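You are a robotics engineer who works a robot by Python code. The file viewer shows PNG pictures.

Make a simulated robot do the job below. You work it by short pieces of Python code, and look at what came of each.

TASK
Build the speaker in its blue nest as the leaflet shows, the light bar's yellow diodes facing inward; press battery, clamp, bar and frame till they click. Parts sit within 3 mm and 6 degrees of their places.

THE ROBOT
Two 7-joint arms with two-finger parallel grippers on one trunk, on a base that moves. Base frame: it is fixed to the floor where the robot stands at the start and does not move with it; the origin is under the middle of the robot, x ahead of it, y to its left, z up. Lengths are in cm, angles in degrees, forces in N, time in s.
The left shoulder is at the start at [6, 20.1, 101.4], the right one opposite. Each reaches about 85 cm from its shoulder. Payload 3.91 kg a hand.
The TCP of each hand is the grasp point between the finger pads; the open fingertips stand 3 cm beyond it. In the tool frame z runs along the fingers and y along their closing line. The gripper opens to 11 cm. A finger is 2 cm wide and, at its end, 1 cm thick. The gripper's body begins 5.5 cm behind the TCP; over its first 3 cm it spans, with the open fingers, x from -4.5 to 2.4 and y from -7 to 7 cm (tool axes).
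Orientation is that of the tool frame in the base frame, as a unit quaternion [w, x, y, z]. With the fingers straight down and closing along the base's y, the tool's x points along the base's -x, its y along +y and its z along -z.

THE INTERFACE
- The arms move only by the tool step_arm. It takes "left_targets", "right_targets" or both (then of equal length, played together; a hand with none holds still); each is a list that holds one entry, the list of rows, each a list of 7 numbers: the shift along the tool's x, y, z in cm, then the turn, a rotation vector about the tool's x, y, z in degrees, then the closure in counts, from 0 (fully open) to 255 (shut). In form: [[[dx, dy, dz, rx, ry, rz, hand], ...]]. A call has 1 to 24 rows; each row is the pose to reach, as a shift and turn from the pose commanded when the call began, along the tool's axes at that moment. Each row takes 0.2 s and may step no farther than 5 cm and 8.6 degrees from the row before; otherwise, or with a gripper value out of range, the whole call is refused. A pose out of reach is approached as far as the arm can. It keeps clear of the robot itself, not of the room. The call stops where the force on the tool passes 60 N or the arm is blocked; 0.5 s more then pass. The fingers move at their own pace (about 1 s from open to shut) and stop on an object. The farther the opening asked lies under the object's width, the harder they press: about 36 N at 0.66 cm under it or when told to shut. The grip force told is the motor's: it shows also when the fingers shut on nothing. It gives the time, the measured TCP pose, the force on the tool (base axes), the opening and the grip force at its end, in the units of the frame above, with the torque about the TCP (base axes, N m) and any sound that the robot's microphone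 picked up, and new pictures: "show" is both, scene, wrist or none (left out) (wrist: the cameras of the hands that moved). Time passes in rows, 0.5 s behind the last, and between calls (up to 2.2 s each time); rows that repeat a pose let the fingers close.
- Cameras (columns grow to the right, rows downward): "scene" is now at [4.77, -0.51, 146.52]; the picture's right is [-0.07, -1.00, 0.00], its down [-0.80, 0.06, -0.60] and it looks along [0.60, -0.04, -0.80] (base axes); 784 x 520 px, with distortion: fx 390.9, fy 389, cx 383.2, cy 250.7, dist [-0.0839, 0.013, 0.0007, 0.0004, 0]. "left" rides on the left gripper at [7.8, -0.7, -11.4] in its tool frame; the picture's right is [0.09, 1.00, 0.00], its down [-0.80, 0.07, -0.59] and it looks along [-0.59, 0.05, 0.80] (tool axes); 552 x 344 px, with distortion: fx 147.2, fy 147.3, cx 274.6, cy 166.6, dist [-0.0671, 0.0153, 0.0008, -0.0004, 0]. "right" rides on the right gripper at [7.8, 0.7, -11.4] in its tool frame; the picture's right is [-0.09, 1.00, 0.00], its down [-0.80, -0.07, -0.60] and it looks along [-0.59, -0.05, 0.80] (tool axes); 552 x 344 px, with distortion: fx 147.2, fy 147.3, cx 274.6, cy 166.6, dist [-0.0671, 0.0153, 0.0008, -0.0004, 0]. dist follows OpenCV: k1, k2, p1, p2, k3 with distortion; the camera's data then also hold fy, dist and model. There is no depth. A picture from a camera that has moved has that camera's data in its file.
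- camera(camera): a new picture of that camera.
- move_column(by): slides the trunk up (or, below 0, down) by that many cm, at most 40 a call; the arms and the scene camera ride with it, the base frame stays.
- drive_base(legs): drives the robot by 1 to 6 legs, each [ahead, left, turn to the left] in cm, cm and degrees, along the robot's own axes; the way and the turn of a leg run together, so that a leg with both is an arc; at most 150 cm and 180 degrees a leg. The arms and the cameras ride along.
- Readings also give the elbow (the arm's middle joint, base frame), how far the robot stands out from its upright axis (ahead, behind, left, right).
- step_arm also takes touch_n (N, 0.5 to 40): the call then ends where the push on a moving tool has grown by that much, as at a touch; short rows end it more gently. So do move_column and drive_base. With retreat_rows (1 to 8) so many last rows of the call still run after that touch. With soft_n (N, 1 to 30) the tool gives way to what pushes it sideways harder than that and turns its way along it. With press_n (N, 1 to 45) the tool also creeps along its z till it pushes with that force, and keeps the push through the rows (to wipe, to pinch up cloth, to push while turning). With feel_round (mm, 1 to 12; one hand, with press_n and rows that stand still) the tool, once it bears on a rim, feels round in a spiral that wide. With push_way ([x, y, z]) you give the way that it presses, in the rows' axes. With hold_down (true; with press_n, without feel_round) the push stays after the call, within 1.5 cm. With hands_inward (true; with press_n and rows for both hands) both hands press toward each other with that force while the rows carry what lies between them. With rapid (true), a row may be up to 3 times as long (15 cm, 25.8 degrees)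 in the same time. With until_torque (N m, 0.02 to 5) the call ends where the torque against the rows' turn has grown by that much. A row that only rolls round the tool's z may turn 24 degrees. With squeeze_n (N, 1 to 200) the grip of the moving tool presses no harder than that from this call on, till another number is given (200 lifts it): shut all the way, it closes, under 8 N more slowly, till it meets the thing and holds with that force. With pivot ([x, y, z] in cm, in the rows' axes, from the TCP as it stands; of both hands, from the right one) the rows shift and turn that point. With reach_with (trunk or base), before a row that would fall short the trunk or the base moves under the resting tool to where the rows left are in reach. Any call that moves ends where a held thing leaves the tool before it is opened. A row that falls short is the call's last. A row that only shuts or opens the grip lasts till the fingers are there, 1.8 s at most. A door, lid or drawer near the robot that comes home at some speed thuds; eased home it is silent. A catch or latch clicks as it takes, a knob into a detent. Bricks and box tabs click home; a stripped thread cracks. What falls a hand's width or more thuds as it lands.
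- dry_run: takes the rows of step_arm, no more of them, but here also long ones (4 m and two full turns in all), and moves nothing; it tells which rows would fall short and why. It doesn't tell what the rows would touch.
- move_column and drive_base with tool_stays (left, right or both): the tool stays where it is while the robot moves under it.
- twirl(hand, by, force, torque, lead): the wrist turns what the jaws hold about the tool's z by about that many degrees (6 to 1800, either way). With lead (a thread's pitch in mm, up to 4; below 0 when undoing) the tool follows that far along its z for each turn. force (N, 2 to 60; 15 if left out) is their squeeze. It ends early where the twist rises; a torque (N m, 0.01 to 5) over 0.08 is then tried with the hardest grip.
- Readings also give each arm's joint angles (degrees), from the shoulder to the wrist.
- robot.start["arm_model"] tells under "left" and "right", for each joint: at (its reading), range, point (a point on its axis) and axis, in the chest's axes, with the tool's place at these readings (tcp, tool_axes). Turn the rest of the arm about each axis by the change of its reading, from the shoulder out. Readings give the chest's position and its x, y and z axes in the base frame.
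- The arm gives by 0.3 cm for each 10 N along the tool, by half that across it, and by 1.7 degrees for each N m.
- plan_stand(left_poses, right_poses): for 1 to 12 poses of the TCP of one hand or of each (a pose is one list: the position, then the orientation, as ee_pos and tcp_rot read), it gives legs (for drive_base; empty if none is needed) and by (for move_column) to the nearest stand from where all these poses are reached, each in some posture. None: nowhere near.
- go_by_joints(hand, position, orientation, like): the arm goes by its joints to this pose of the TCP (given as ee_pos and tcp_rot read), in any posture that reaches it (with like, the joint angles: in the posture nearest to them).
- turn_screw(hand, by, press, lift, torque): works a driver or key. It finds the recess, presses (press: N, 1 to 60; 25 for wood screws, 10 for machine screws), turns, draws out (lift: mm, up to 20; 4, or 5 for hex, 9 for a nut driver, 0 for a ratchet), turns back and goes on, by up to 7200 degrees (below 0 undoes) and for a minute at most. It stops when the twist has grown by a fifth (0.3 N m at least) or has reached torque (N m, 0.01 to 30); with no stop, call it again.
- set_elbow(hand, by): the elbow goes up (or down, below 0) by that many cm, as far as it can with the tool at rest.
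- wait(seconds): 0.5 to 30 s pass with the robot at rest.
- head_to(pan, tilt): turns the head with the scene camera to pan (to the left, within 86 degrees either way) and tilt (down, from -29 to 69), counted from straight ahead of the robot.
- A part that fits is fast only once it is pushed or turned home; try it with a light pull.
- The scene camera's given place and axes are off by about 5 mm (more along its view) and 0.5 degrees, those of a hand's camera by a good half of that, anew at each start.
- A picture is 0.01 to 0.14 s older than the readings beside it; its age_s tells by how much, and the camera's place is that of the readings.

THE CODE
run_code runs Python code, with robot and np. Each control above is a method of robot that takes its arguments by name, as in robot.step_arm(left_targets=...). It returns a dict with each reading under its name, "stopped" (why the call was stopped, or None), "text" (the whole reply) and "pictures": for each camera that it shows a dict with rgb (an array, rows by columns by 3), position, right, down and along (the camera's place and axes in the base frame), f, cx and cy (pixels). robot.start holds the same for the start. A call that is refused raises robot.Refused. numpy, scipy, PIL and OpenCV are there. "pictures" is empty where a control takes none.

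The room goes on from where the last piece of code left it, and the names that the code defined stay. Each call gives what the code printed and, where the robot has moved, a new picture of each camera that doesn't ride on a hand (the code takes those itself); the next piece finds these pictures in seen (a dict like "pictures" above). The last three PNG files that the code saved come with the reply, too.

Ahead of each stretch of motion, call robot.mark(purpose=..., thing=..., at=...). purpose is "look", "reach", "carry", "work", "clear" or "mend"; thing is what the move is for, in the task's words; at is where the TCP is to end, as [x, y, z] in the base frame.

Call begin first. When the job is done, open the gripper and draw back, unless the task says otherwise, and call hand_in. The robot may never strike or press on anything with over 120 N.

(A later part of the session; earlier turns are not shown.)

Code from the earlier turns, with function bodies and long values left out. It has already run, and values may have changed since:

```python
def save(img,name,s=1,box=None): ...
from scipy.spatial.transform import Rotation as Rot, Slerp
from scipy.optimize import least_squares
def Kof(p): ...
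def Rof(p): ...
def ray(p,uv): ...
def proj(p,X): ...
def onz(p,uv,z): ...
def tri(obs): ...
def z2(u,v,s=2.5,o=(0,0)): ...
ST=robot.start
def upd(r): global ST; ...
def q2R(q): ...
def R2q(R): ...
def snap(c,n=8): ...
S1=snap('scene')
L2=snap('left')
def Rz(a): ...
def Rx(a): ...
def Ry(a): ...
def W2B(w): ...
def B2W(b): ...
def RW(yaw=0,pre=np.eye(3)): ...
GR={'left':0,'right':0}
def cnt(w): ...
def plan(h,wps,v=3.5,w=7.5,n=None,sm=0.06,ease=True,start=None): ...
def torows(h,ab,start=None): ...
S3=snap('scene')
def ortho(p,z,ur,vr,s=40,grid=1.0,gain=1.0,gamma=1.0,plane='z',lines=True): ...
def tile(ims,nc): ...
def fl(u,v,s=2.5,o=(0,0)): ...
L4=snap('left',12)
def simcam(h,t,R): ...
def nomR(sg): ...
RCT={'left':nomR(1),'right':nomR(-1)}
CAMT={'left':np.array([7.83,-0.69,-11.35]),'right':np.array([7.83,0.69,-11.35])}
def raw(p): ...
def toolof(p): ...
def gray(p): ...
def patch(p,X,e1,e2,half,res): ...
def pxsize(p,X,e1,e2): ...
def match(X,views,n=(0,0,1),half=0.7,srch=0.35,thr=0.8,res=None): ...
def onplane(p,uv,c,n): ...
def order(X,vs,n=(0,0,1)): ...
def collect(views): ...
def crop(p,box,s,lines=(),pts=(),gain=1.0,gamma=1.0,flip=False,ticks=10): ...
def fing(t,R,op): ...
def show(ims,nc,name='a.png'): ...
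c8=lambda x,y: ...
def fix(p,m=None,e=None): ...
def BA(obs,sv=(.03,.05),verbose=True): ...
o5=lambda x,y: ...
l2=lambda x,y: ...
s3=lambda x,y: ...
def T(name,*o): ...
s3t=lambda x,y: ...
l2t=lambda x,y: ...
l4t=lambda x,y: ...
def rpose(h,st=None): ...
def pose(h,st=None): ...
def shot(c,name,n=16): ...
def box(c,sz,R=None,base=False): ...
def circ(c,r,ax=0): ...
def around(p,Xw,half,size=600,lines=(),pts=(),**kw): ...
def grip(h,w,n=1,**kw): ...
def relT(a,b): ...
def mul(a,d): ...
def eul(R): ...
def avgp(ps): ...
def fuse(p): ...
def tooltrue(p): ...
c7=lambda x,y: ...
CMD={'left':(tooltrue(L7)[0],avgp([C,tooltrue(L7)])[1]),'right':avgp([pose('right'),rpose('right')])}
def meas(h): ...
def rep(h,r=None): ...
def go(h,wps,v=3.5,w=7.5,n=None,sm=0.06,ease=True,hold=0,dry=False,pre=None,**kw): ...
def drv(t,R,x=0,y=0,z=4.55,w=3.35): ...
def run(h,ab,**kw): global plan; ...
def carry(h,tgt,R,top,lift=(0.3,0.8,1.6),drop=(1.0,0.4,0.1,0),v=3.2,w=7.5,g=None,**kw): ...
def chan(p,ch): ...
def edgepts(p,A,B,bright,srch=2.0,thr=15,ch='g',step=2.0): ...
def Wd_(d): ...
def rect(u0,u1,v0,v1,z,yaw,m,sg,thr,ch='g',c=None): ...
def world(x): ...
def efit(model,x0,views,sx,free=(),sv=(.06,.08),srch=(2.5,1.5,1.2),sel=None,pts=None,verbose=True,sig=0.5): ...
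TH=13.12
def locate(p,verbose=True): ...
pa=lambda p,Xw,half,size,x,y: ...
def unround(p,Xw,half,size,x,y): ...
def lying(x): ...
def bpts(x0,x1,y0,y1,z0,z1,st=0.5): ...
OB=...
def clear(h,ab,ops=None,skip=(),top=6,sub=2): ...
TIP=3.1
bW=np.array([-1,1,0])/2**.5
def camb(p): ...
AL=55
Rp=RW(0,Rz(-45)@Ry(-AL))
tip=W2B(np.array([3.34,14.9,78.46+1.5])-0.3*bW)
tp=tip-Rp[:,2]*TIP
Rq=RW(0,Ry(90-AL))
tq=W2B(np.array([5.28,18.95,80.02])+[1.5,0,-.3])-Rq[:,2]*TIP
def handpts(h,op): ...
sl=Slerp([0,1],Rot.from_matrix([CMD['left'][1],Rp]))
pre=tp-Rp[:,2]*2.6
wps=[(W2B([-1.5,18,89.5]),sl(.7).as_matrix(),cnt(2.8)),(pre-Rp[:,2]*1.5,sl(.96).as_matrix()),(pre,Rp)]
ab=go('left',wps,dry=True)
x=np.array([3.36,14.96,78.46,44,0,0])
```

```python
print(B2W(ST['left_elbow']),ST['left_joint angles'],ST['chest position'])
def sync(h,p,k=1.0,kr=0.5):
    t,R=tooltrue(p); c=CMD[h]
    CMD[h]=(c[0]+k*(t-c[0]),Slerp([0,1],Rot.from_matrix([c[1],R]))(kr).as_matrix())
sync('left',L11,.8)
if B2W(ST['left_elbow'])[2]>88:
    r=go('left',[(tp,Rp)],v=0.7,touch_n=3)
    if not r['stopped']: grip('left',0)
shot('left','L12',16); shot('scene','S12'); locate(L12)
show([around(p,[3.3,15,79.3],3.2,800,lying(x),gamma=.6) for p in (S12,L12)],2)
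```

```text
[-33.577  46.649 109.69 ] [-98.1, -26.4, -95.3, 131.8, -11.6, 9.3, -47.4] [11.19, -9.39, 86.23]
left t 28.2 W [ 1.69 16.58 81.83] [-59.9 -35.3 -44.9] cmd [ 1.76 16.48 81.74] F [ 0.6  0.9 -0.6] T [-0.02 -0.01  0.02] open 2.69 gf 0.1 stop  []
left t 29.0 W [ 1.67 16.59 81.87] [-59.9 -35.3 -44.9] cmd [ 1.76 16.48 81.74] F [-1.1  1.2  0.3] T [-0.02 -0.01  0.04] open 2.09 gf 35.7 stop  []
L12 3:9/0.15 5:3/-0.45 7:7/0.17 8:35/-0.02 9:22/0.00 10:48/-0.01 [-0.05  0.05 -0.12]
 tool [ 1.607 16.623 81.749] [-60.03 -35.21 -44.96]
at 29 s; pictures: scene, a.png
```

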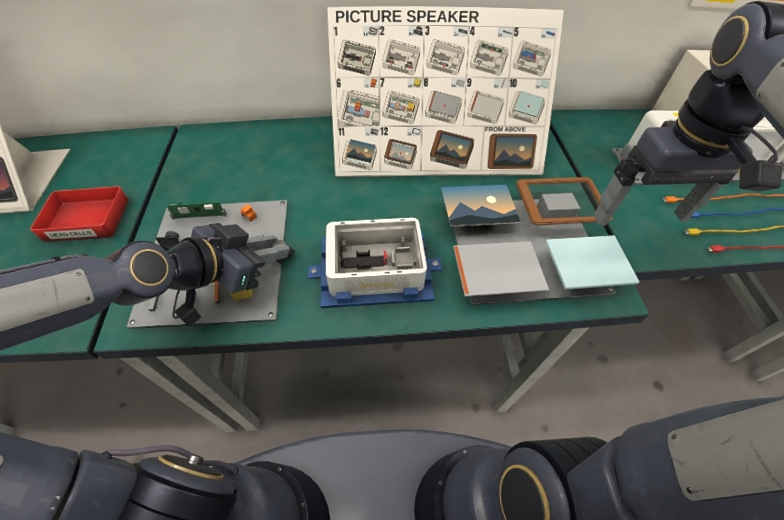

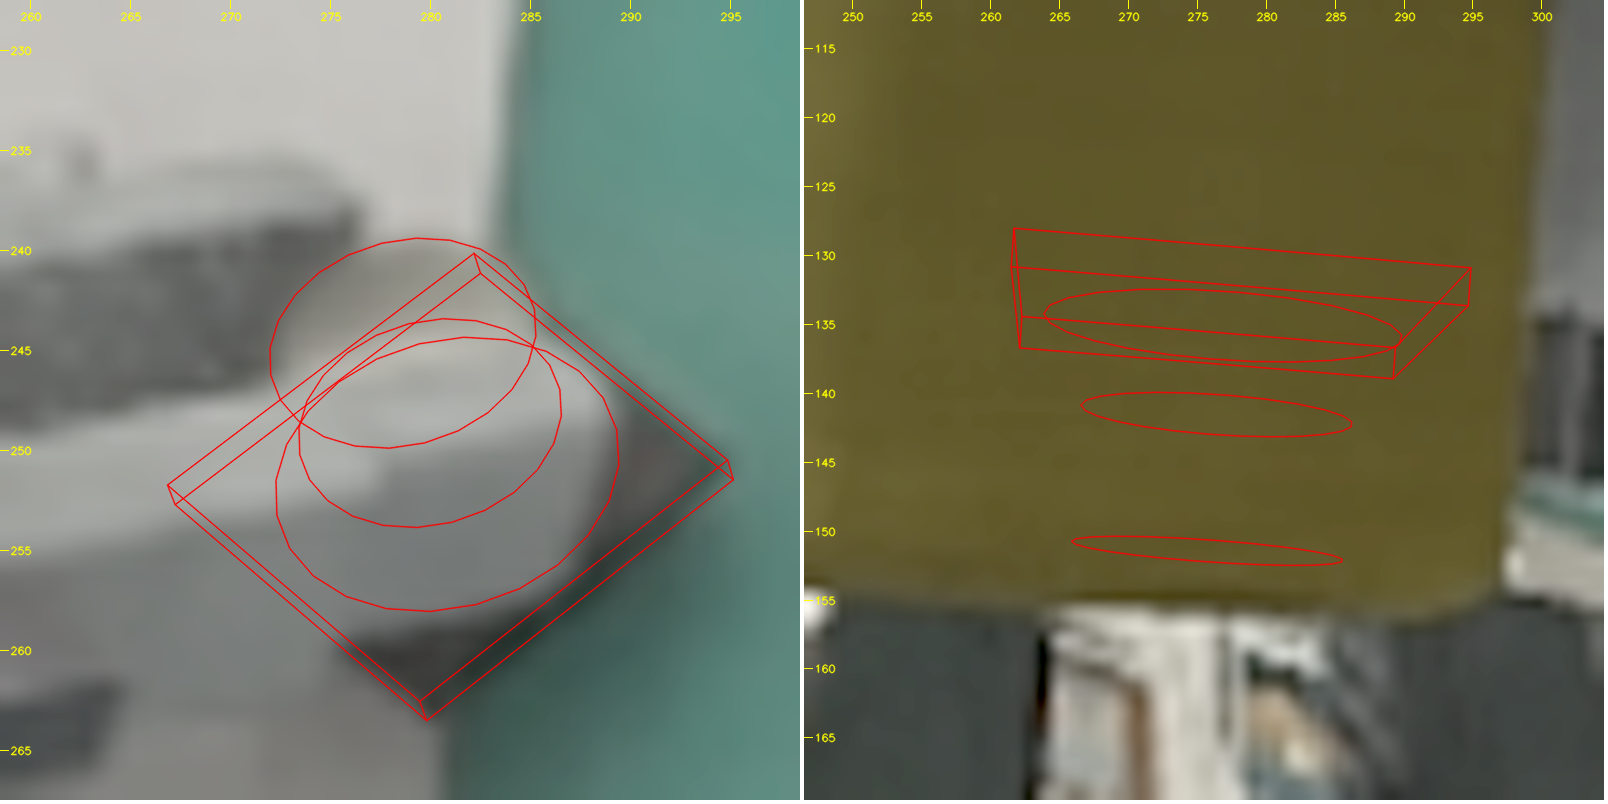

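```python
# driver frame: x = axis (flange->magnet), z = up when mounted
a_=np.array([0,0,1.]); b_=Wd_(Rz(44+90)@[1,0,0]); Rd=np.c_[a_,np.cross(b_,a_),b_]
IH=relT(tooltrue(L12),(W2B([3.34,14.98,78.46]),Rd))
print(IH)
def inv(d): return -d[1].T@d[0],d[1].T
def toolfor(cw,IH,Rw=np.eye(3)): return mul((W2B(cw),Rz(TH)@Rw),inv(IH))
tq,Rq=toolfor([5.28,18.95,81.7],IH); print(B2W(tq),eul(Rq))
p0,R0_=CMD['left']; sl=Slerp([0,1],Rot.from_matrix([R0_,Rq]))
ab=[(p0+[0,0,d],R0_,255) for d in (.4,1.3,2.6)]
ab+=plan('left',[(W2B([2.5,17,87]),sl(.2).as_matrix()),(tq+Wd_([-1,-.3,3]),sl(.85).as_matrix()),(tq+[0,0,1],Rq)],start=ab[-1][:2],ease=False,w=6.8)
ab+=[(tq+[0,0,d],Rq,255) for d in (.35,0)]
run('left',ab,dry=True); clear('left',ab,ops=2.1)
```

```text
(array([1.303, 0.064, 3.85 ]), array([[-0.816, -0.009,  0.578],
       [ 0.   ,  1.   ,  0.017],
       [-0.578,  0.014, -0.816]]))
[ 8.569 18.845 84.086] [-0.029 35.321  0.962]
left hand would fall short: row 10, 11, 12, 13, 14, 15, 16, 17, 18, 19, 20 (row 10: joint 1 at its end (1 is at the shoulder); short by 0.6 cm and 9.0 degrees; another posture of the arm reaches the last pose; with reach_with the robot looks for a place from which the rows are in reach)
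clear 20 [(0.47, 0, 'f+', 'postR'), (0.97, 0, 'f+', 'tray'), (1.1, 0, 'f-', 'tray'), (1.28, 0, 'f+', 'table'), (1.28, 0, 'f-', 'table'), (1.3, 0, 'f-', 'foam')]
at 29 s; pictures: scene
```

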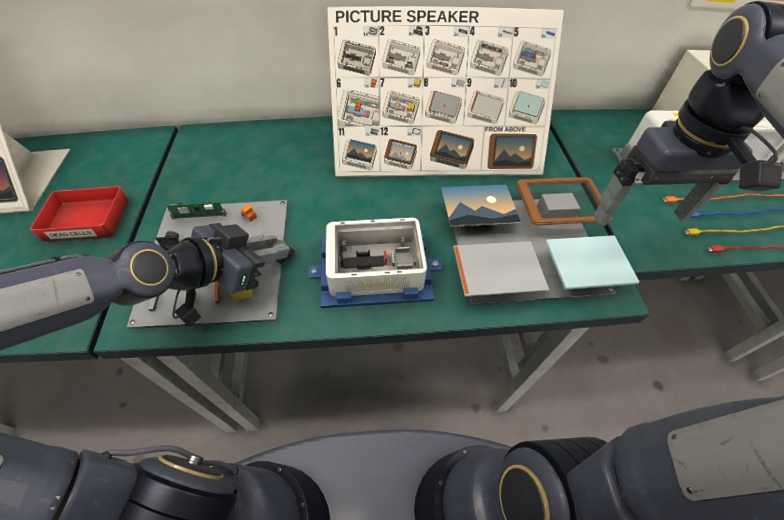

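```python
AM=robot.start['arm_model']
def FK(h,q,st=None,full=False):
    st=st or ST; m=AM[h]; R=np.eye(3); t=np.zeros(3); pts=[]
    for i in range(7):
        p=np.array(m['point'][i]); pts.append(R@p+t)
        Ri=Rot.from_rotvec(np.array(m['axis'][i])*np.radians(q[i]-m['at'][i])).as_matrix()
        t=t+R@(p-Ri@p); R=R@Ri
    A=np.array(st['chest axes']).T; c=np.array(st['chest position'])
    Rt=Rot.from_matrix(A@R@np.array(m['tool_axes']).T).as_matrix()
    out=(c+A@(R@m['tcp']+t),Rt)
    return out+(np.array(pts)@A.T+c,) if full else out
def IK(h,T,q0,wt=1e-3):
    lo,hi=np.array(AM[h]['range']).T
    def f(q):
        t,R=FK(h,q); return np.r_[t-T[0],Rot.from_matrix(R.T@T[1]).as_rotvec()*30,wt*(q-q0)]
    s=least_squares(f,np.clip(q0,lo+1.1,hi-1.1),bounds=(lo+1,hi-1)); return s.x,np.abs(s.fun[:6]).max()
q=np.array(ST['left_joint angles']); print(B2W(FK('left',q)[0]),eul(FK('left',q)[1]))
for via,Rv in [([-3,22,88],RW(0)),([-1.5,8.3,92],RW(0)),([0,14,89],RW(0,Ry(-20))),([3,18,88],RW(0,Ry(-30))),([3,18,88],RW(0,Ry(-45))),([6,16,88],RW(-10,Ry(-35)@Rx(10))),([0,18,88],RW(0,Ry(-40)@Rx(10)))]:
    ab=[(p0+[0,0,d],R0_,255) for d in (.4,1.3,2.6)]
    ab+=plan('left',[(W2B(via),Rv),(tq+[0,0,1],Rq)],start=ab[-1][:2],ease=False,w=7.2)
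    ab+=[(tq+[0,0,d],Rq,255) for d in (.35,0)]
    print(via,len(ab),end=' '); 
    if len(ab)<=24: run('left',ab,dry=True)
```

```text
[ 1.536 16.481 81.838] [-60.034 -35.284 -45.023]
[-3, 22, 88] 20 left hand would fall short: row 13, 14, 15, 16, 17, 18, 19, 20 (row 13: joint 1 at its end (1 is at the shoulder); short by 0.1 cm and 3.0 degrees; another posture of the arm reaches the last pose; with reach_with the robot looks for a place from which the rows are in reach)
[-1.5, 8.3, 92] 20 left hand would fall short: row 8, 9, 10, 11, 12, 13, 14, 15, 16, 17, 18, 19, 20 (row 8: joint 1 at its end (1 is at the shoulder); short by 0.5 cm and 3.0 degrees; another posture of the arm reaches the last pose; with reach_with the robot looks for a place from which the rows are in reach)
[0, 14, 89] 21 left hand would fall short: row 10, 11, 12, 13, 14, 15, 16, 17, 18, 19, 20, 21 (row 10: joint 1 at its end (1 is at the shoulder); short by 0.9 cm and 8.0 degrees; another posture of the arm reaches the last pose; with reach_with the robot looks for a place from which the rows are in reach)
[3, 18, 88] 22 left hand would fall short: row 11, 12, 13, 14, 15, 16, 17, 18, 19, 20, 21, 22 (row 11: joint 1 at its end (1 is at the shoulder); short by 0.5 cm and 6.0 degrees; another posture of the arm reaches the last pose; with reach_with the robot looks for a place from which the rows are in reach)
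[3, 18, 88] 23 left hand would fall short: row 11, 12, 13, 14, 15, 16, 17, 18, 19, 20, 21, 22, 23 (row 11: joint 1 at its end (1 is at the shoulder); short by 0.4 cm and 4.0 degrees; another posture of the arm reaches the last pose; with reach_with the robot looks for a place from which the rows are in reach)
[6, 16, 88] 22 left hand would fall short: row 8, 9, 10, 11, 12, 13, 14, 15, 16, 17, 18, 19, 20, 21, 22 (row 8: joint 1 at its end (1 is at the shoulder); short by 0.5 cm and 4.0 degrees; another posture of the arm reaches the last pose; with reach_with the robot looks for a place from which the rows are in reach)
[0, 18, 88] 24 every row is in reach
at 29 s; pictures: scene
```

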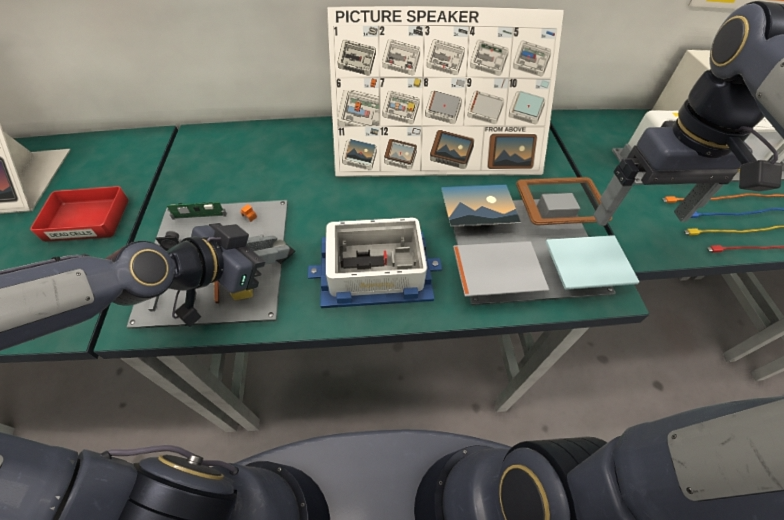

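```python
T1=(p0+[0,0,5.5],R0_); q1,e1=IK('left',T1,q); T2=(tq+[0,0,1.8],Rq); q2,e2=IK('left',T2,np.array([-14,25,0,65,-15,105,10.]))
print(q1,e1,q2,e2)
ab=[]
for s in np.linspace(0,1,11):
    t,R=FK('left',q1+s*(q2-q1)); ab.append((t,R,255)); print(B2W(t+R@IH[0]).round(1),eul(R).round(0))
clear('left',ab,ops=2.1,sub=0)
```

```text
[-100.083  -21.354  -91.001  126.324   -8.239   14.436  -43.072] 0.00012426618717853444 [-18.426  52.703 -22.551  51.809  -0.071 114.      5.365] 0.24063733409337904
[ 3.5 14.8 84. ] [-60. -35. -45.]
[ 5.2 18.5 86.8] [-53. -36. -36.]
[ 6.  21.  89.4] [-44. -35. -27.]
[ 6.3 22.4 91.4] [-37. -32. -18.]
[ 6.4 22.8 92.5] [-29. -26. -10.]
[ 6.5 22.4 92.6] [-23. -19.  -4.]
[ 6.4 21.6 91.7] [-18. -10.   0.]
[ 6.3 20.6 90. ] [-14.  -0.   3.]
[ 6.1 19.7 87.9] [-9. 11.  4.]
[ 5.6 19.1 85.5] [-5. 23.  3.]
[ 5.1 19.  83.3] [ 0. 35.  1.]
clear 11 [(2.88, 10, 'f+', 'clamp'), (3.51, 10, 'f+', 'rad'), (3.58, 10, 'f-', 'clamp'), (3.64, 10, 'f-', 'postR'), (3.68, 10, 'f+', 'postL'), (4.22, 10, 'f-', 'tray')]
at 29 s; pictures: none, as the robot has not moved
```

```python
robot.mark(purpose='mend',thing='fallen speaker driver',at=(tq-[0,0,1.7]).tolist())
go('left',[T1],v=1.6)
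print(ST['left_joint angles'])
T2=toolfor([5.1,18.95,84.0],IH,Ry(-7)); q2,e2=IK('left',T2,np.array([-14,25,0,65,-15,105,10.])); print(q2,e2)
if not ST['stopped']:
    r=upd(robot.go_by_joints(hand='left',position=T2[0].tolist(),orientation=R2q(T2[1]),like=q2.tolist())); CMD['left']=T2; rep('left'); print(ST['left_joint angles'])
shot('left','L13',24); shot('scene','S13'); locate(L13); locate(S13)
def drvm(T,w=3.4,th=.25):
    c,R=T; return box(c,(th,w,w),R,base=True)+[B2W(circ([h,0,0],r,0))@R.T+c for h,r in((1.9,1.1),(.85,1.1))]
D=mul(tooltrue(L13),IH)
show([around(p,B2W(D[0]),3.2,800,drvm(D),gamma=.6) for p in (S13,L13)],2)
```

```text
left t 30.5 W [ 1.71 16.43 87.39] [-59.9 -35.2 -45. ] cmd [ 1.76 16.48 87.24] F [ 0.6  0.3 -0.1] T [-0.01  0.    0.03] open 2.09 gf 35.6 stop  []
[-99.2, -20.7, -89.9, 126.5, -7.9, 14.7, -42.8]
[-11.04   45.886  -1.935  57.585 -12.651 108.263  14.469] 6.992973753483511e-05
left t 34.0 W [ 8.15 18.95 86.78] [ 0.4 28.2  0.5] cmd [ 8.07 18.84 86.77] F [ 0.1  0.2 -0.4] T [ 0.04 -0.01  0.02] open 2.09 gf 35.0 stop  []
[-11.2, 45.3, -2.4, 58.6, -12.2, 107.5, 14.4]
L13 0:43/-0.25 1:62/0.02 2:20/-0.09 3:44/0.10 4:22/-0.40 5:60/0.10 6:13/-0.39 7:41/0.11 8:74/-0.01 10:66/0.00 11:67/-0.01 [ 0.06 -0.06 -0.03]
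 tool [ 8.208 18.885 86.751] [ 0.31 28.21  0.48]
S13 0:43/0.16 1:39/0.18 2:23/0.08 3:23/-0.05 4:43/0.10 5:38/0.10 6:22/0.11 7:22/0.03 8:59/-0.00 9:32/-0.01 10:58/0.04 11:38/0.02 [-0.02  0.02 -0.03]
at 34 s; pictures: scene, a.png
```

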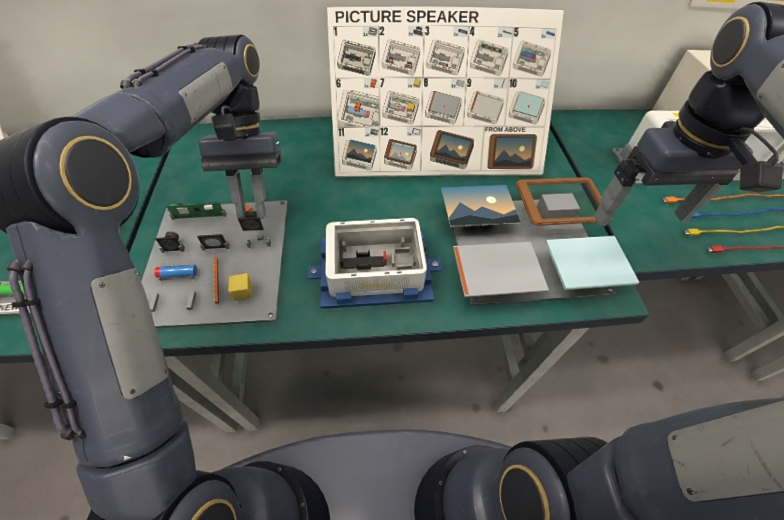

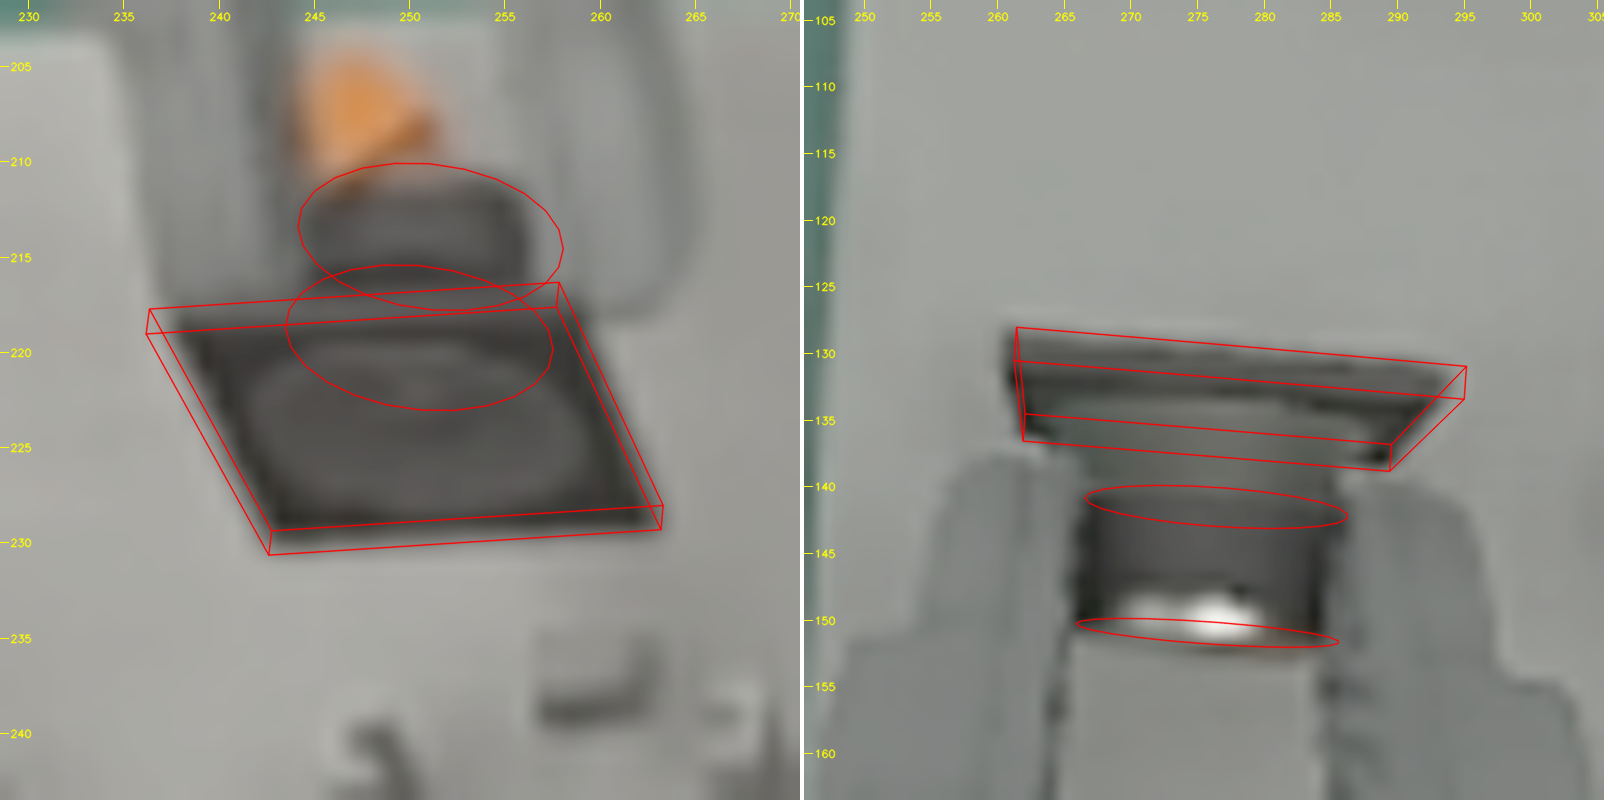

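```python
def sbox(T,sz,thr=15,ch='g',out=1,m=.12,skip=()):
    c,R=T; h=np.array(sz)/2; L=[]
    for a in range(3):
        b,d=[i for i in range(3) if i!=a]
        for s1 in(-1,1):
            for s2 in(-1,1):
                e=np.zeros((2,3)); mm=min(m,h[a]*.9); e[0,a]=-h[a]+mm; e[1,a]=h[a]-mm; e[:,b]=s1*h[b]; e[:,d]=s2*h[d]
                w=e@R.T+c; n1=R[:,b]*s1;n2=R[:,d]*s2
                key=[0,0,0]; key[b]=s1; key[d]=s2
                L.append((w[0],w[1],None if out==0 else out*(n1+n2),thr,ch,n1,n2,tuple(key)))
    return L
def sil(p,i,s):
    if len(s)<7: return True
    d=p['position']-s[0]; return (d@s[5])*(d@s[6])<0
def pert(T,x): return T[0]+T[1]@x[:3],T[1]@Rot.from_rotvec(x[3:6],degrees=True).as_matrix()
TT=tooltrue(L13)
x=efit(lambda x: sbox(pert(mul(TT,IH),x),(x[7],x[6],x[6])),[0,0,0,0,0,0,3.35,.25],[L13,S13],[.2,.2,.2,3,3,1,.1,.03])
IH=pert(IH,x); print(IH)
H0=(W2B([5.28,18.95,80.0]),Rz(TH))
x=efit(lambda x: sbox(pert(H0,x),(x[7],x[6],x[6])),[0,0,0,0,0,0,3.35,.25],[L6,L7,L4,L2,S3,S1],[.2,.2,.2,2,2,2,.1,.03])
print(B2W(pert(H0,x)[0]))
show([ortho(p,79.35,(4,8),(16,22),140,grid=.5,gain=1.4,lines=False) for p in (L13,S13)]+[crop(L11,(290,115,340,147),16,box([5.3,20.6,78.85],[.9,.55,1.05])+box([5.3,17.3,78.85],[.9,.55,1.05]),gain=1.5)],2)
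```

```text
x [ 0.009 -0.069 -0.119  1.93  -1.5    0.228  3.385  0.215] 
sd [0.016 0.018 0.045 0.907 0.623 0.543 0.034 0.025]
L13 4:1/-0.05 5:16/0.03 6:3/0.45 8:4/-0.57 9:1/-0.75 10:4/0.03 11:4/-0.03 
S13 4:10/0.12 5:2/-0.78 7:8/0.66 8:6/-0.29 9:6/0.08 10:6/0.19 11:6/-0.48 
(array([ 1.228, -0.007,  3.94 ]), array([[-0.801,  0.014,  0.599],
       [ 0.004,  1.   , -0.017],
       [-0.599, -0.011, -0.8  ]]))
x [-0.001 -0.05   0.04  -0.112  1.335  0.567  3.31   0.285] 
sd [0.007 0.016 0.021 0.734 0.266 0.262 0.025 0.011]
L6 3:1/-0.21 4:6/-0.56 5:9/-0.16 6:10/0.14 7:12/-0.20 8:3/0.03 9:3/0.15 10:4/-0.12 11:6/-0.27 
L7 3:1/-0.08 4:3/-0.41 5:12/-0.16 6:7/0.23 7:7/-0.29 8:4/0.12 9:5/-0.07 10:4/-0.13 11:4/-0.20 
L4 1:1/0.30 3:1/-0.40 4:12/0.22 6:4/0.18 7:12/0.11 8:2/-0.42 9:9/-0.14 10:5/-0.13 
L2 4:7/-0.15 7:5/0.35 8:3/-0.24 9:3/-0.00 10:4/-0.64 11:3/0.12 
S3 4:8/0.21 6:3/-0.55 7:4/0.08 8:5/-0.51 9:6/0.05 10:5/0.08 11:7/-0.59 
S1 4:7/0.02 6:2/-0.77 7:5/0.92 8:4/-0.51 9:4/0.05 10:3/-0.04 11:5/-0.57 
[ 5.279 18.9   80.04 ]
at 34 s; pictures: a.png
```

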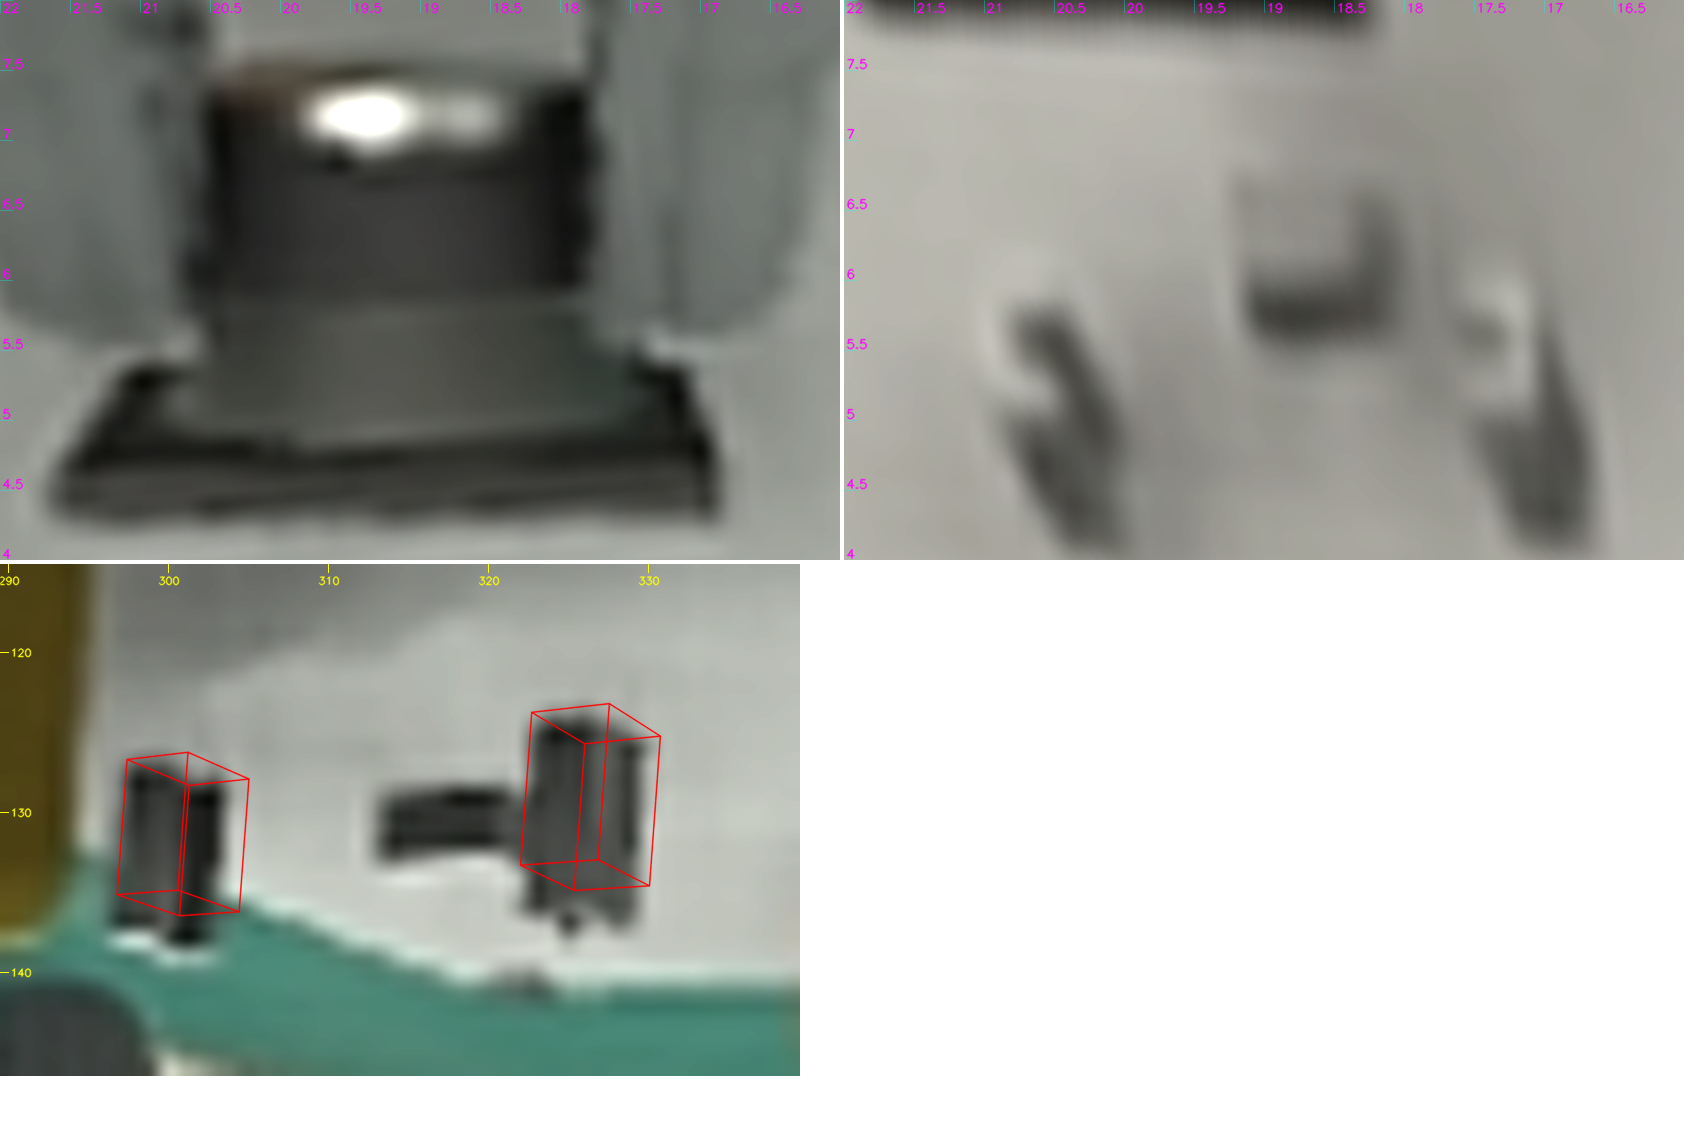

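```python
sync('left',L13,.8)
T2=toolfor([5.27,18.9,81.7],IH,Ry(-.5))
go('left',[T2],v=1,w=2.5,dry=True)
go('left',[T2],v=1,w=2.5)
print(ST['left_joint angles'])
shot('left','L14',24); shot('scene','S14'); locate(L14); locate(S14,False)
D=mul(tooltrue(L14),IH); print(B2W(D[0]),Rot.from_matrix(Rz(TH).T@D[1]).as_rotvec(degrees=True))
show([around(p,B2W(D[0]),3.2,800,drvm(D,3.35,.27)[:12],gamma=.6) for p in (S14,L14)],2)
```

```text
every row is in reach
left t 35.4 W [ 8.68 18.91 84.23] [-0.2 36.6 -0.6] cmd [ 8.59 18.93 84.15] F [-0.  -0.1 -0.6] T [-0.   -0.01  0.05] open 2.09 gf 36.1 stop  []
[-8.6, 52.7, -2.3, 52.2, -10.3, 114.0, 12.2]
L14 0:34/-0.09 1:58/0.10 3:43/0.11 4:10/-0.52 5:69/0.08 7:40/0.12 8:75/-0.01 10:69/0.05 11:65/0.01 [ 0.08  0.06 -0.11]
 tool [ 8.758 18.966 84.114] [-0.23 36.57 -0.65]
[ 5.424 18.937 81.681] [ 0.201 -0.252  0.072]
at 35 s; pictures: scene, a.png
```

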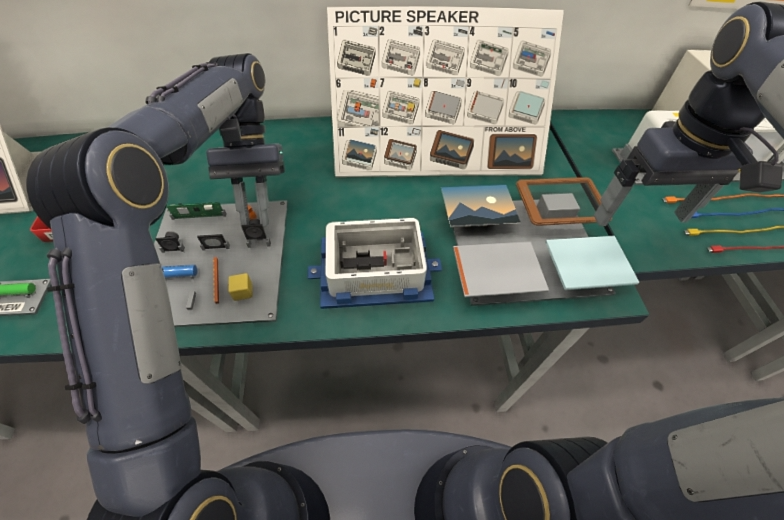

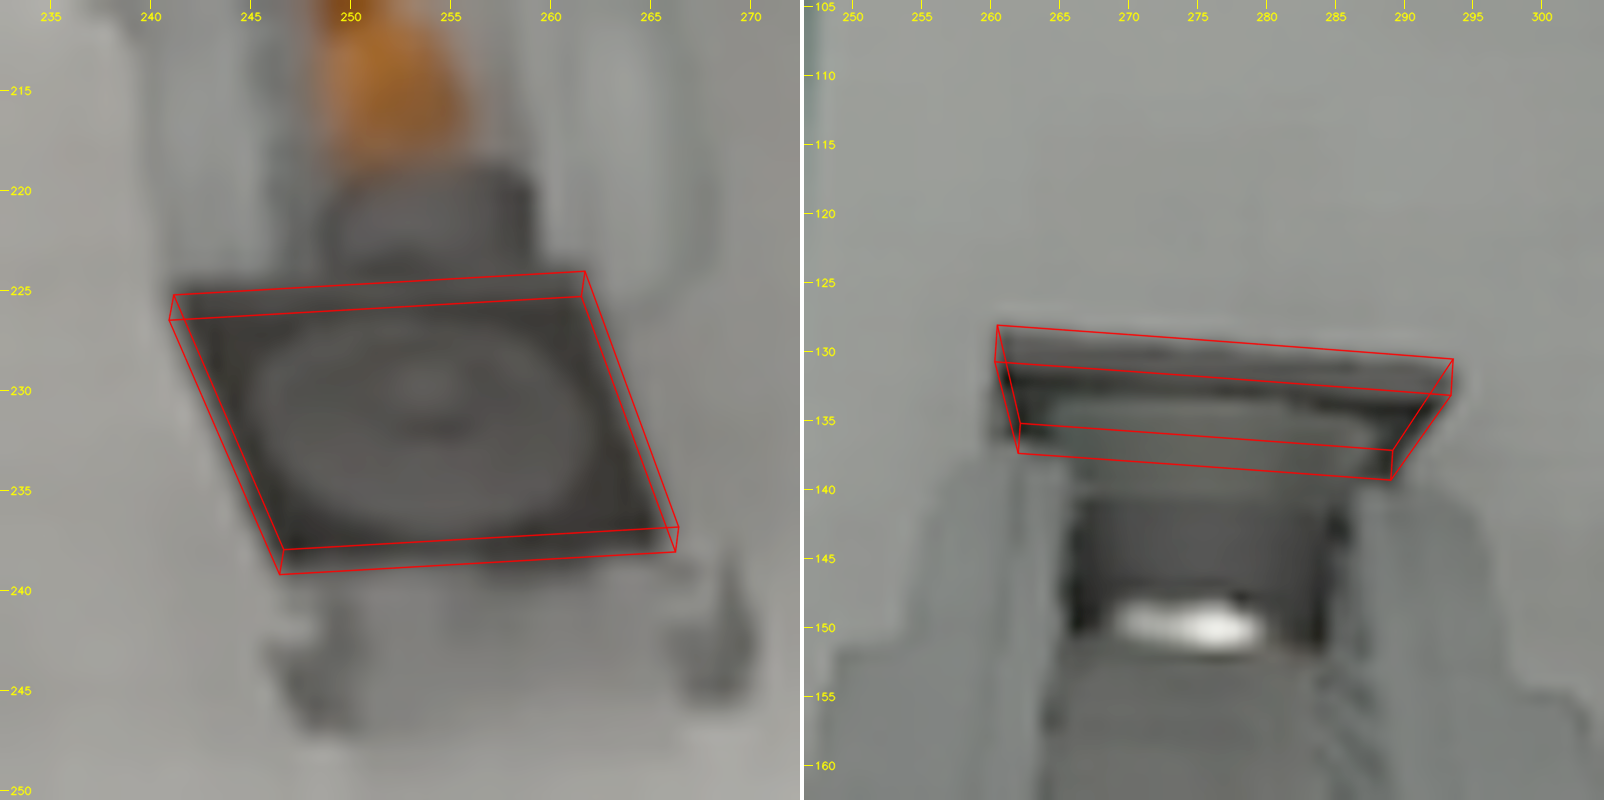

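```python
sync('left',L14,1,0)
ab=[toolfor([5.27,18.9,z],IH,Ry(-.5))+(255,) for z in (81.55,81.35,81.1,80.8,80.5,80.25,80.05,79.9,79.8)]
run('left',ab,touch_n=5)
shot('left','L15',16); shot('scene','S15'); locate(L15); locate(S15,False)
D=mul(tooltrue(L15),IH); print(B2W(D[0]),Rot.from_matrix(Rz(TH).T@D[1]).as_rotvec(degrees=True))
show([around(p,B2W(D[0]),3.2,600,drvm(D,3.35,.27)[:12],gamma=.6) for p in (S15,L15)],2)
```

```text
left t 36.8 W [ 8.36 18.74 83.74] [-0.3 36.5 -0.5] cmd [ 8.59 18.93 83.74] F [ 0.4 -0.1 -0.9] T [0. 0. 0.] open 2.09 gf 35.7 stop stopped in row 4 (left hand): the force on the tool changed by as much as was asked; the c []
L15 0:28/-0.04 1:64/0.05 3:44/0.09 4:2/-0.67 5:68/0.05 7:42/0.14 8:77/-0.00 10:67/0.08 11:65/0.03 [0.15 0.06 0.01]
 tool [ 8.506 18.79  83.751] [-0.27 36.51 -0.57]
[ 5.174 18.765 81.315] [ 0.264 -0.307  0.042]
at 37 s; pictures: scene, a.png
```

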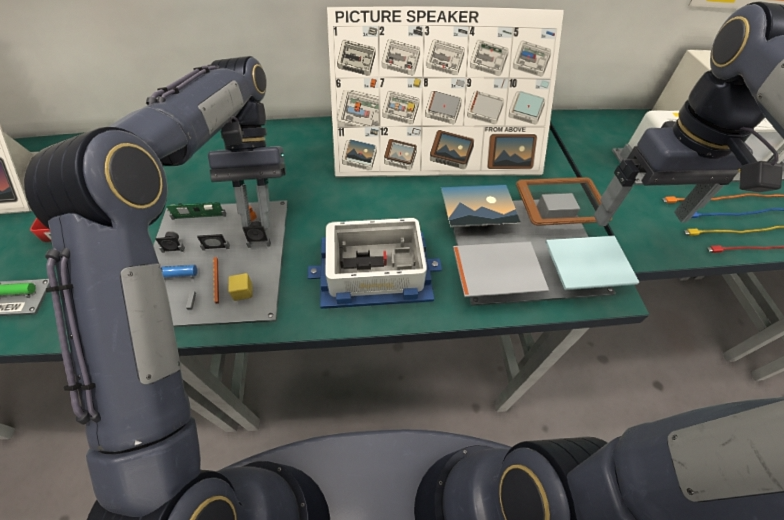

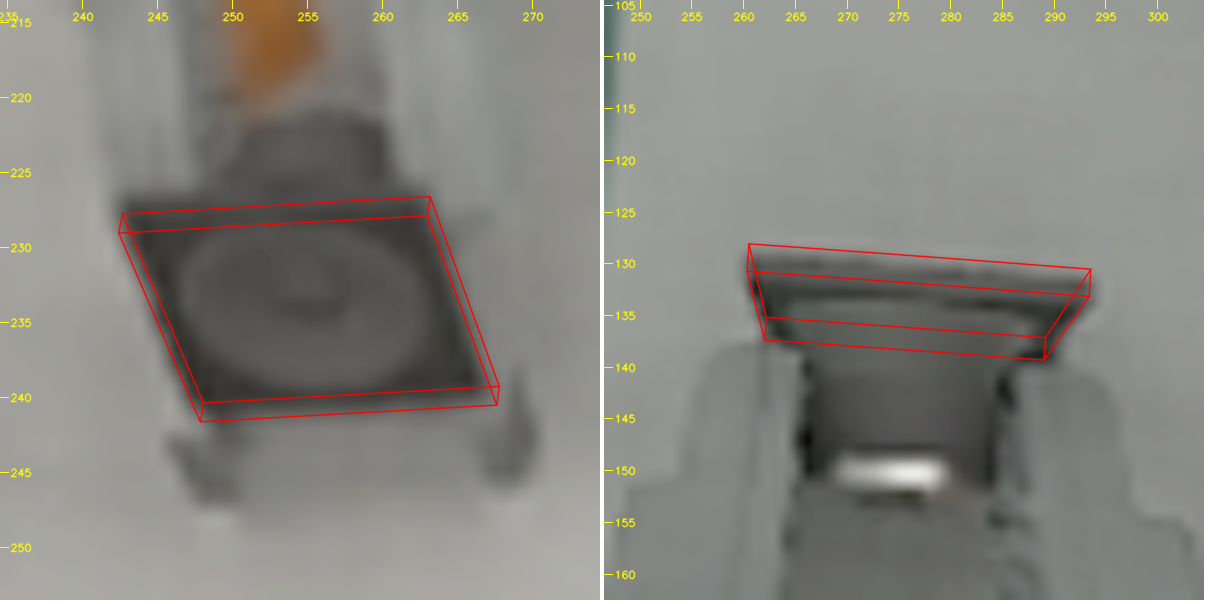

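```python
def fitheld(L,S,IH,sz,sx,skip=(),**kw):
    TT=tooltrue(L)
    x=efit(lambda x: sbox(pert(mul(TT,IH),x),sz,**kw),np.zeros(6),[L]+([S] if S is not None else []),sx,sel=lambda p,i,s: sil(p,i,s) and (p['cam'],i) not in skip)
    return pert(IH,x)
def pivot(T,x):  # turn about the pinch axis through the magnet
    return mul(pert(mul(T,(np.array([1.5,0,0]),np.eye(3))),[x[0],0,x[1],x[2],x[3],0]),(np.array([-1.5,0,0]),np.eye(3)))
def pert(T,x): x=np.array(x,float); return T[0]+T[1]@x[:3],T[1]@Rot.from_rotvec(x[3:6],degrees=True).as_matrix()
for L,S in((L14,S14),(L15,S15)):
    TT=tooltrue(L)
    x=efit(lambda x: sbox(pivot(mul(TT,IH),x),(.27,3.35,3.35)),np.zeros(4),[L,S],[.03,.1,1,4],sel=sil)
    D=pivot(mul(TT,IH),x); print('bottom',B2W(D[0]-D[1][:,2]*1.67),Rot.from_matrix(Rz(TH).T@D[1]).as_rotvec(degrees=True))
show([crop(p,(254,124,300,156),18,gamma=.6,ticks=5) for p in (L14,L15)]+[crop(p,(236,220,274,250),20,gamma=.6,ticks=5) for p in (S3,S15)],2)
```

```text
x [-0.008  0.028  0.208  1.796] 
sd [0.016 0.033 0.73  0.746]
L14 5:16/-0.02 6:1/0.15 10:3/-0.27 11:3/-0.09 
S14 4:9/-0.03 7:4/-0.07 9:7/-0.07 10:7/0.30 
bottom [ 5.372 18.949 80.087] [0.408 1.544 0.076]
x [0.004 0.056 0.086 3.541] 
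sd [0.02  0.034 0.719 0.941]
L15 1:1/-0.01 5:16/0.00 10:3/-0.14 11:2/-0.16 
S15 4:10/0.01 7:4/-0.10 9:7/-0.19 10:7/0.40 
bottom [ 5.087 18.775 79.797] [0.348 3.234 0.05 ]
at 37 s; pictures: a.png
```

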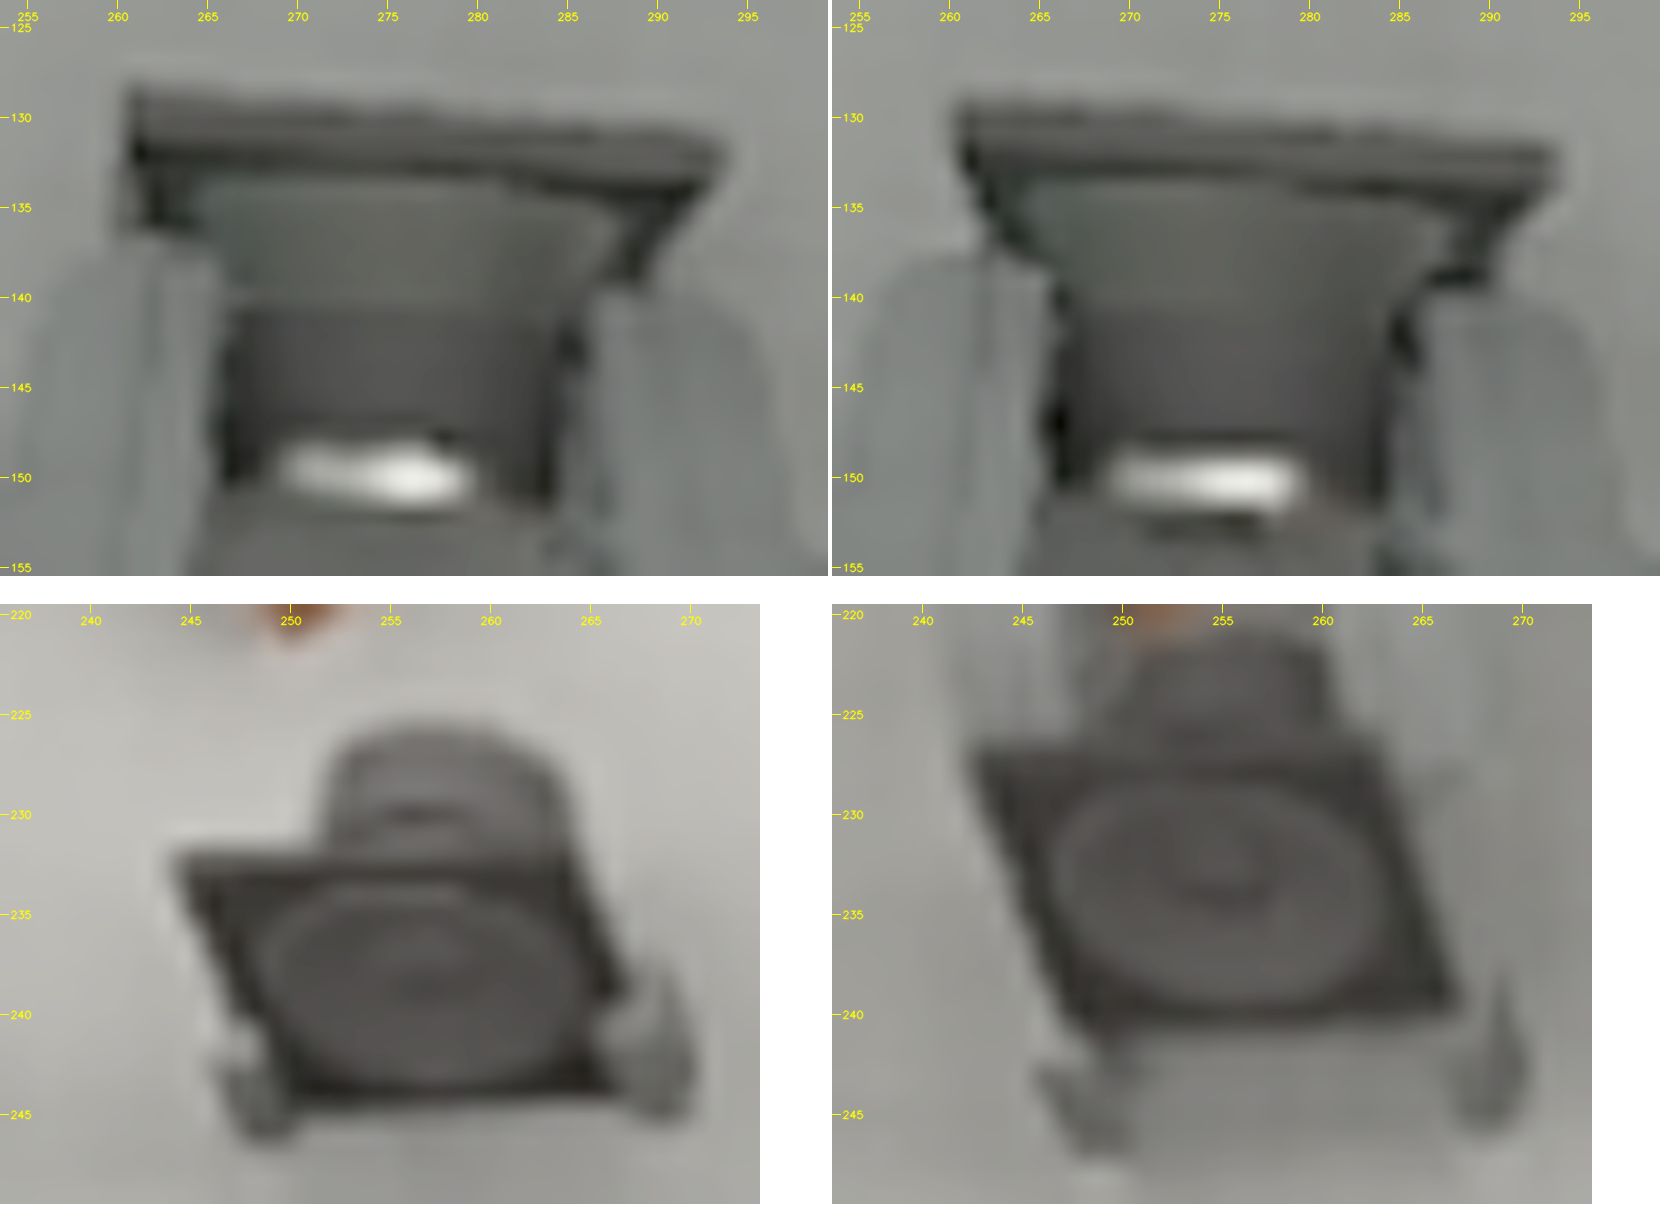

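```python
IH=pivot(IH,[0,.03,0,3.0])
IB=pert(IH,[0,0,-1.67,0,0,0])
sync('left',L15,1,0)
T2=toolfor([5.25,18.88,79.8],IB)
run('left',[T2+(255,)]*2)
shot('left','L16',16); shot('scene','S16'); locate(L16); locate(S16,False)
D=mul(tooltrue(L16),IB); print(B2W(D[0]),Rot.from_matrix(Rz(TH).T@D[1]).as_rotvec(degrees=True))
```

```text
left t 37.4 W [ 8.33 18.91 83.97] [-0.3 34.  -0.7] cmd [ 8.47 18.91 83.95] F [ 0.4  0.5 -0.3] T [-0.01 -0.03  0.06] open 2.08 gf 35.6 stop  []
L16 0:17/-0.08 1:66/0.03 3:46/0.06 5:68/0.03 7:43/0.09 8:79/-0.03 10:71/0.11 11:68/0.01 [0.13 0.08 0.03]
 tool [ 8.46 18.97 84.  ] [-0.3  34.01 -0.71]
[ 5.229 18.94  79.859] [0.095 0.194 0.051]
at 37 s; pictures: scene
```

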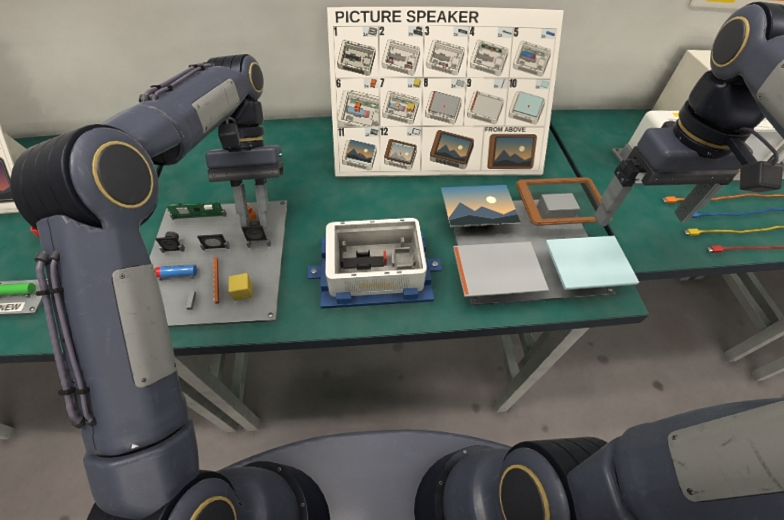

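```python
ab=[toolfor([5.27,18.86,z],IB)+(255,) for z in (79.68,79.55,79.4,79.2,79.0,78.8,78.6,78.45,78.32,78.22)]
run('left',ab,touch_n=3.5)
shot('left','L17',16); shot('scene','S17'); locate(L17); locate(S17,False)
D=mul(tooltrue(L17),IB); print(B2W(D[0]),Rot.from_matrix(Rz(TH).T@D[1]).as_rotvec(degrees=True))
show([crop(p,(254,124,300,156),14,gamma=.6,ticks=5) for p in (L17,)]+[crop(p,(236,220,274,250),15,gamma=.6,ticks=5) for p in (S17,)],2)
```

```text
left t 40.1 W [ 8.38 18.99 82.53] [-0.2 34.1 -0.8] cmd [ 8.49 18.89 82.53] F [ 0.7 -2.4 -0.3] T [-0.1   0.01  0.09] open 2.08 gf 35.9 stop stopped in row 10 (left hand): the force on the tool changed by as much as was asked; the  []
L17 1:58/0.01 3:47/0.12 5:60/0.02 7:46/0.17 8:85/-0.01 10:79/0.06 11:72/0.03 [ 0.1  -0.   -0.06]
 tool [ 8.481 18.956 82.473] [-0.14 34.08 -0.99]
[ 5.245 18.905 78.336] [-0.086  0.265  0.185]
at 40 s; pictures: scene, a.png
```

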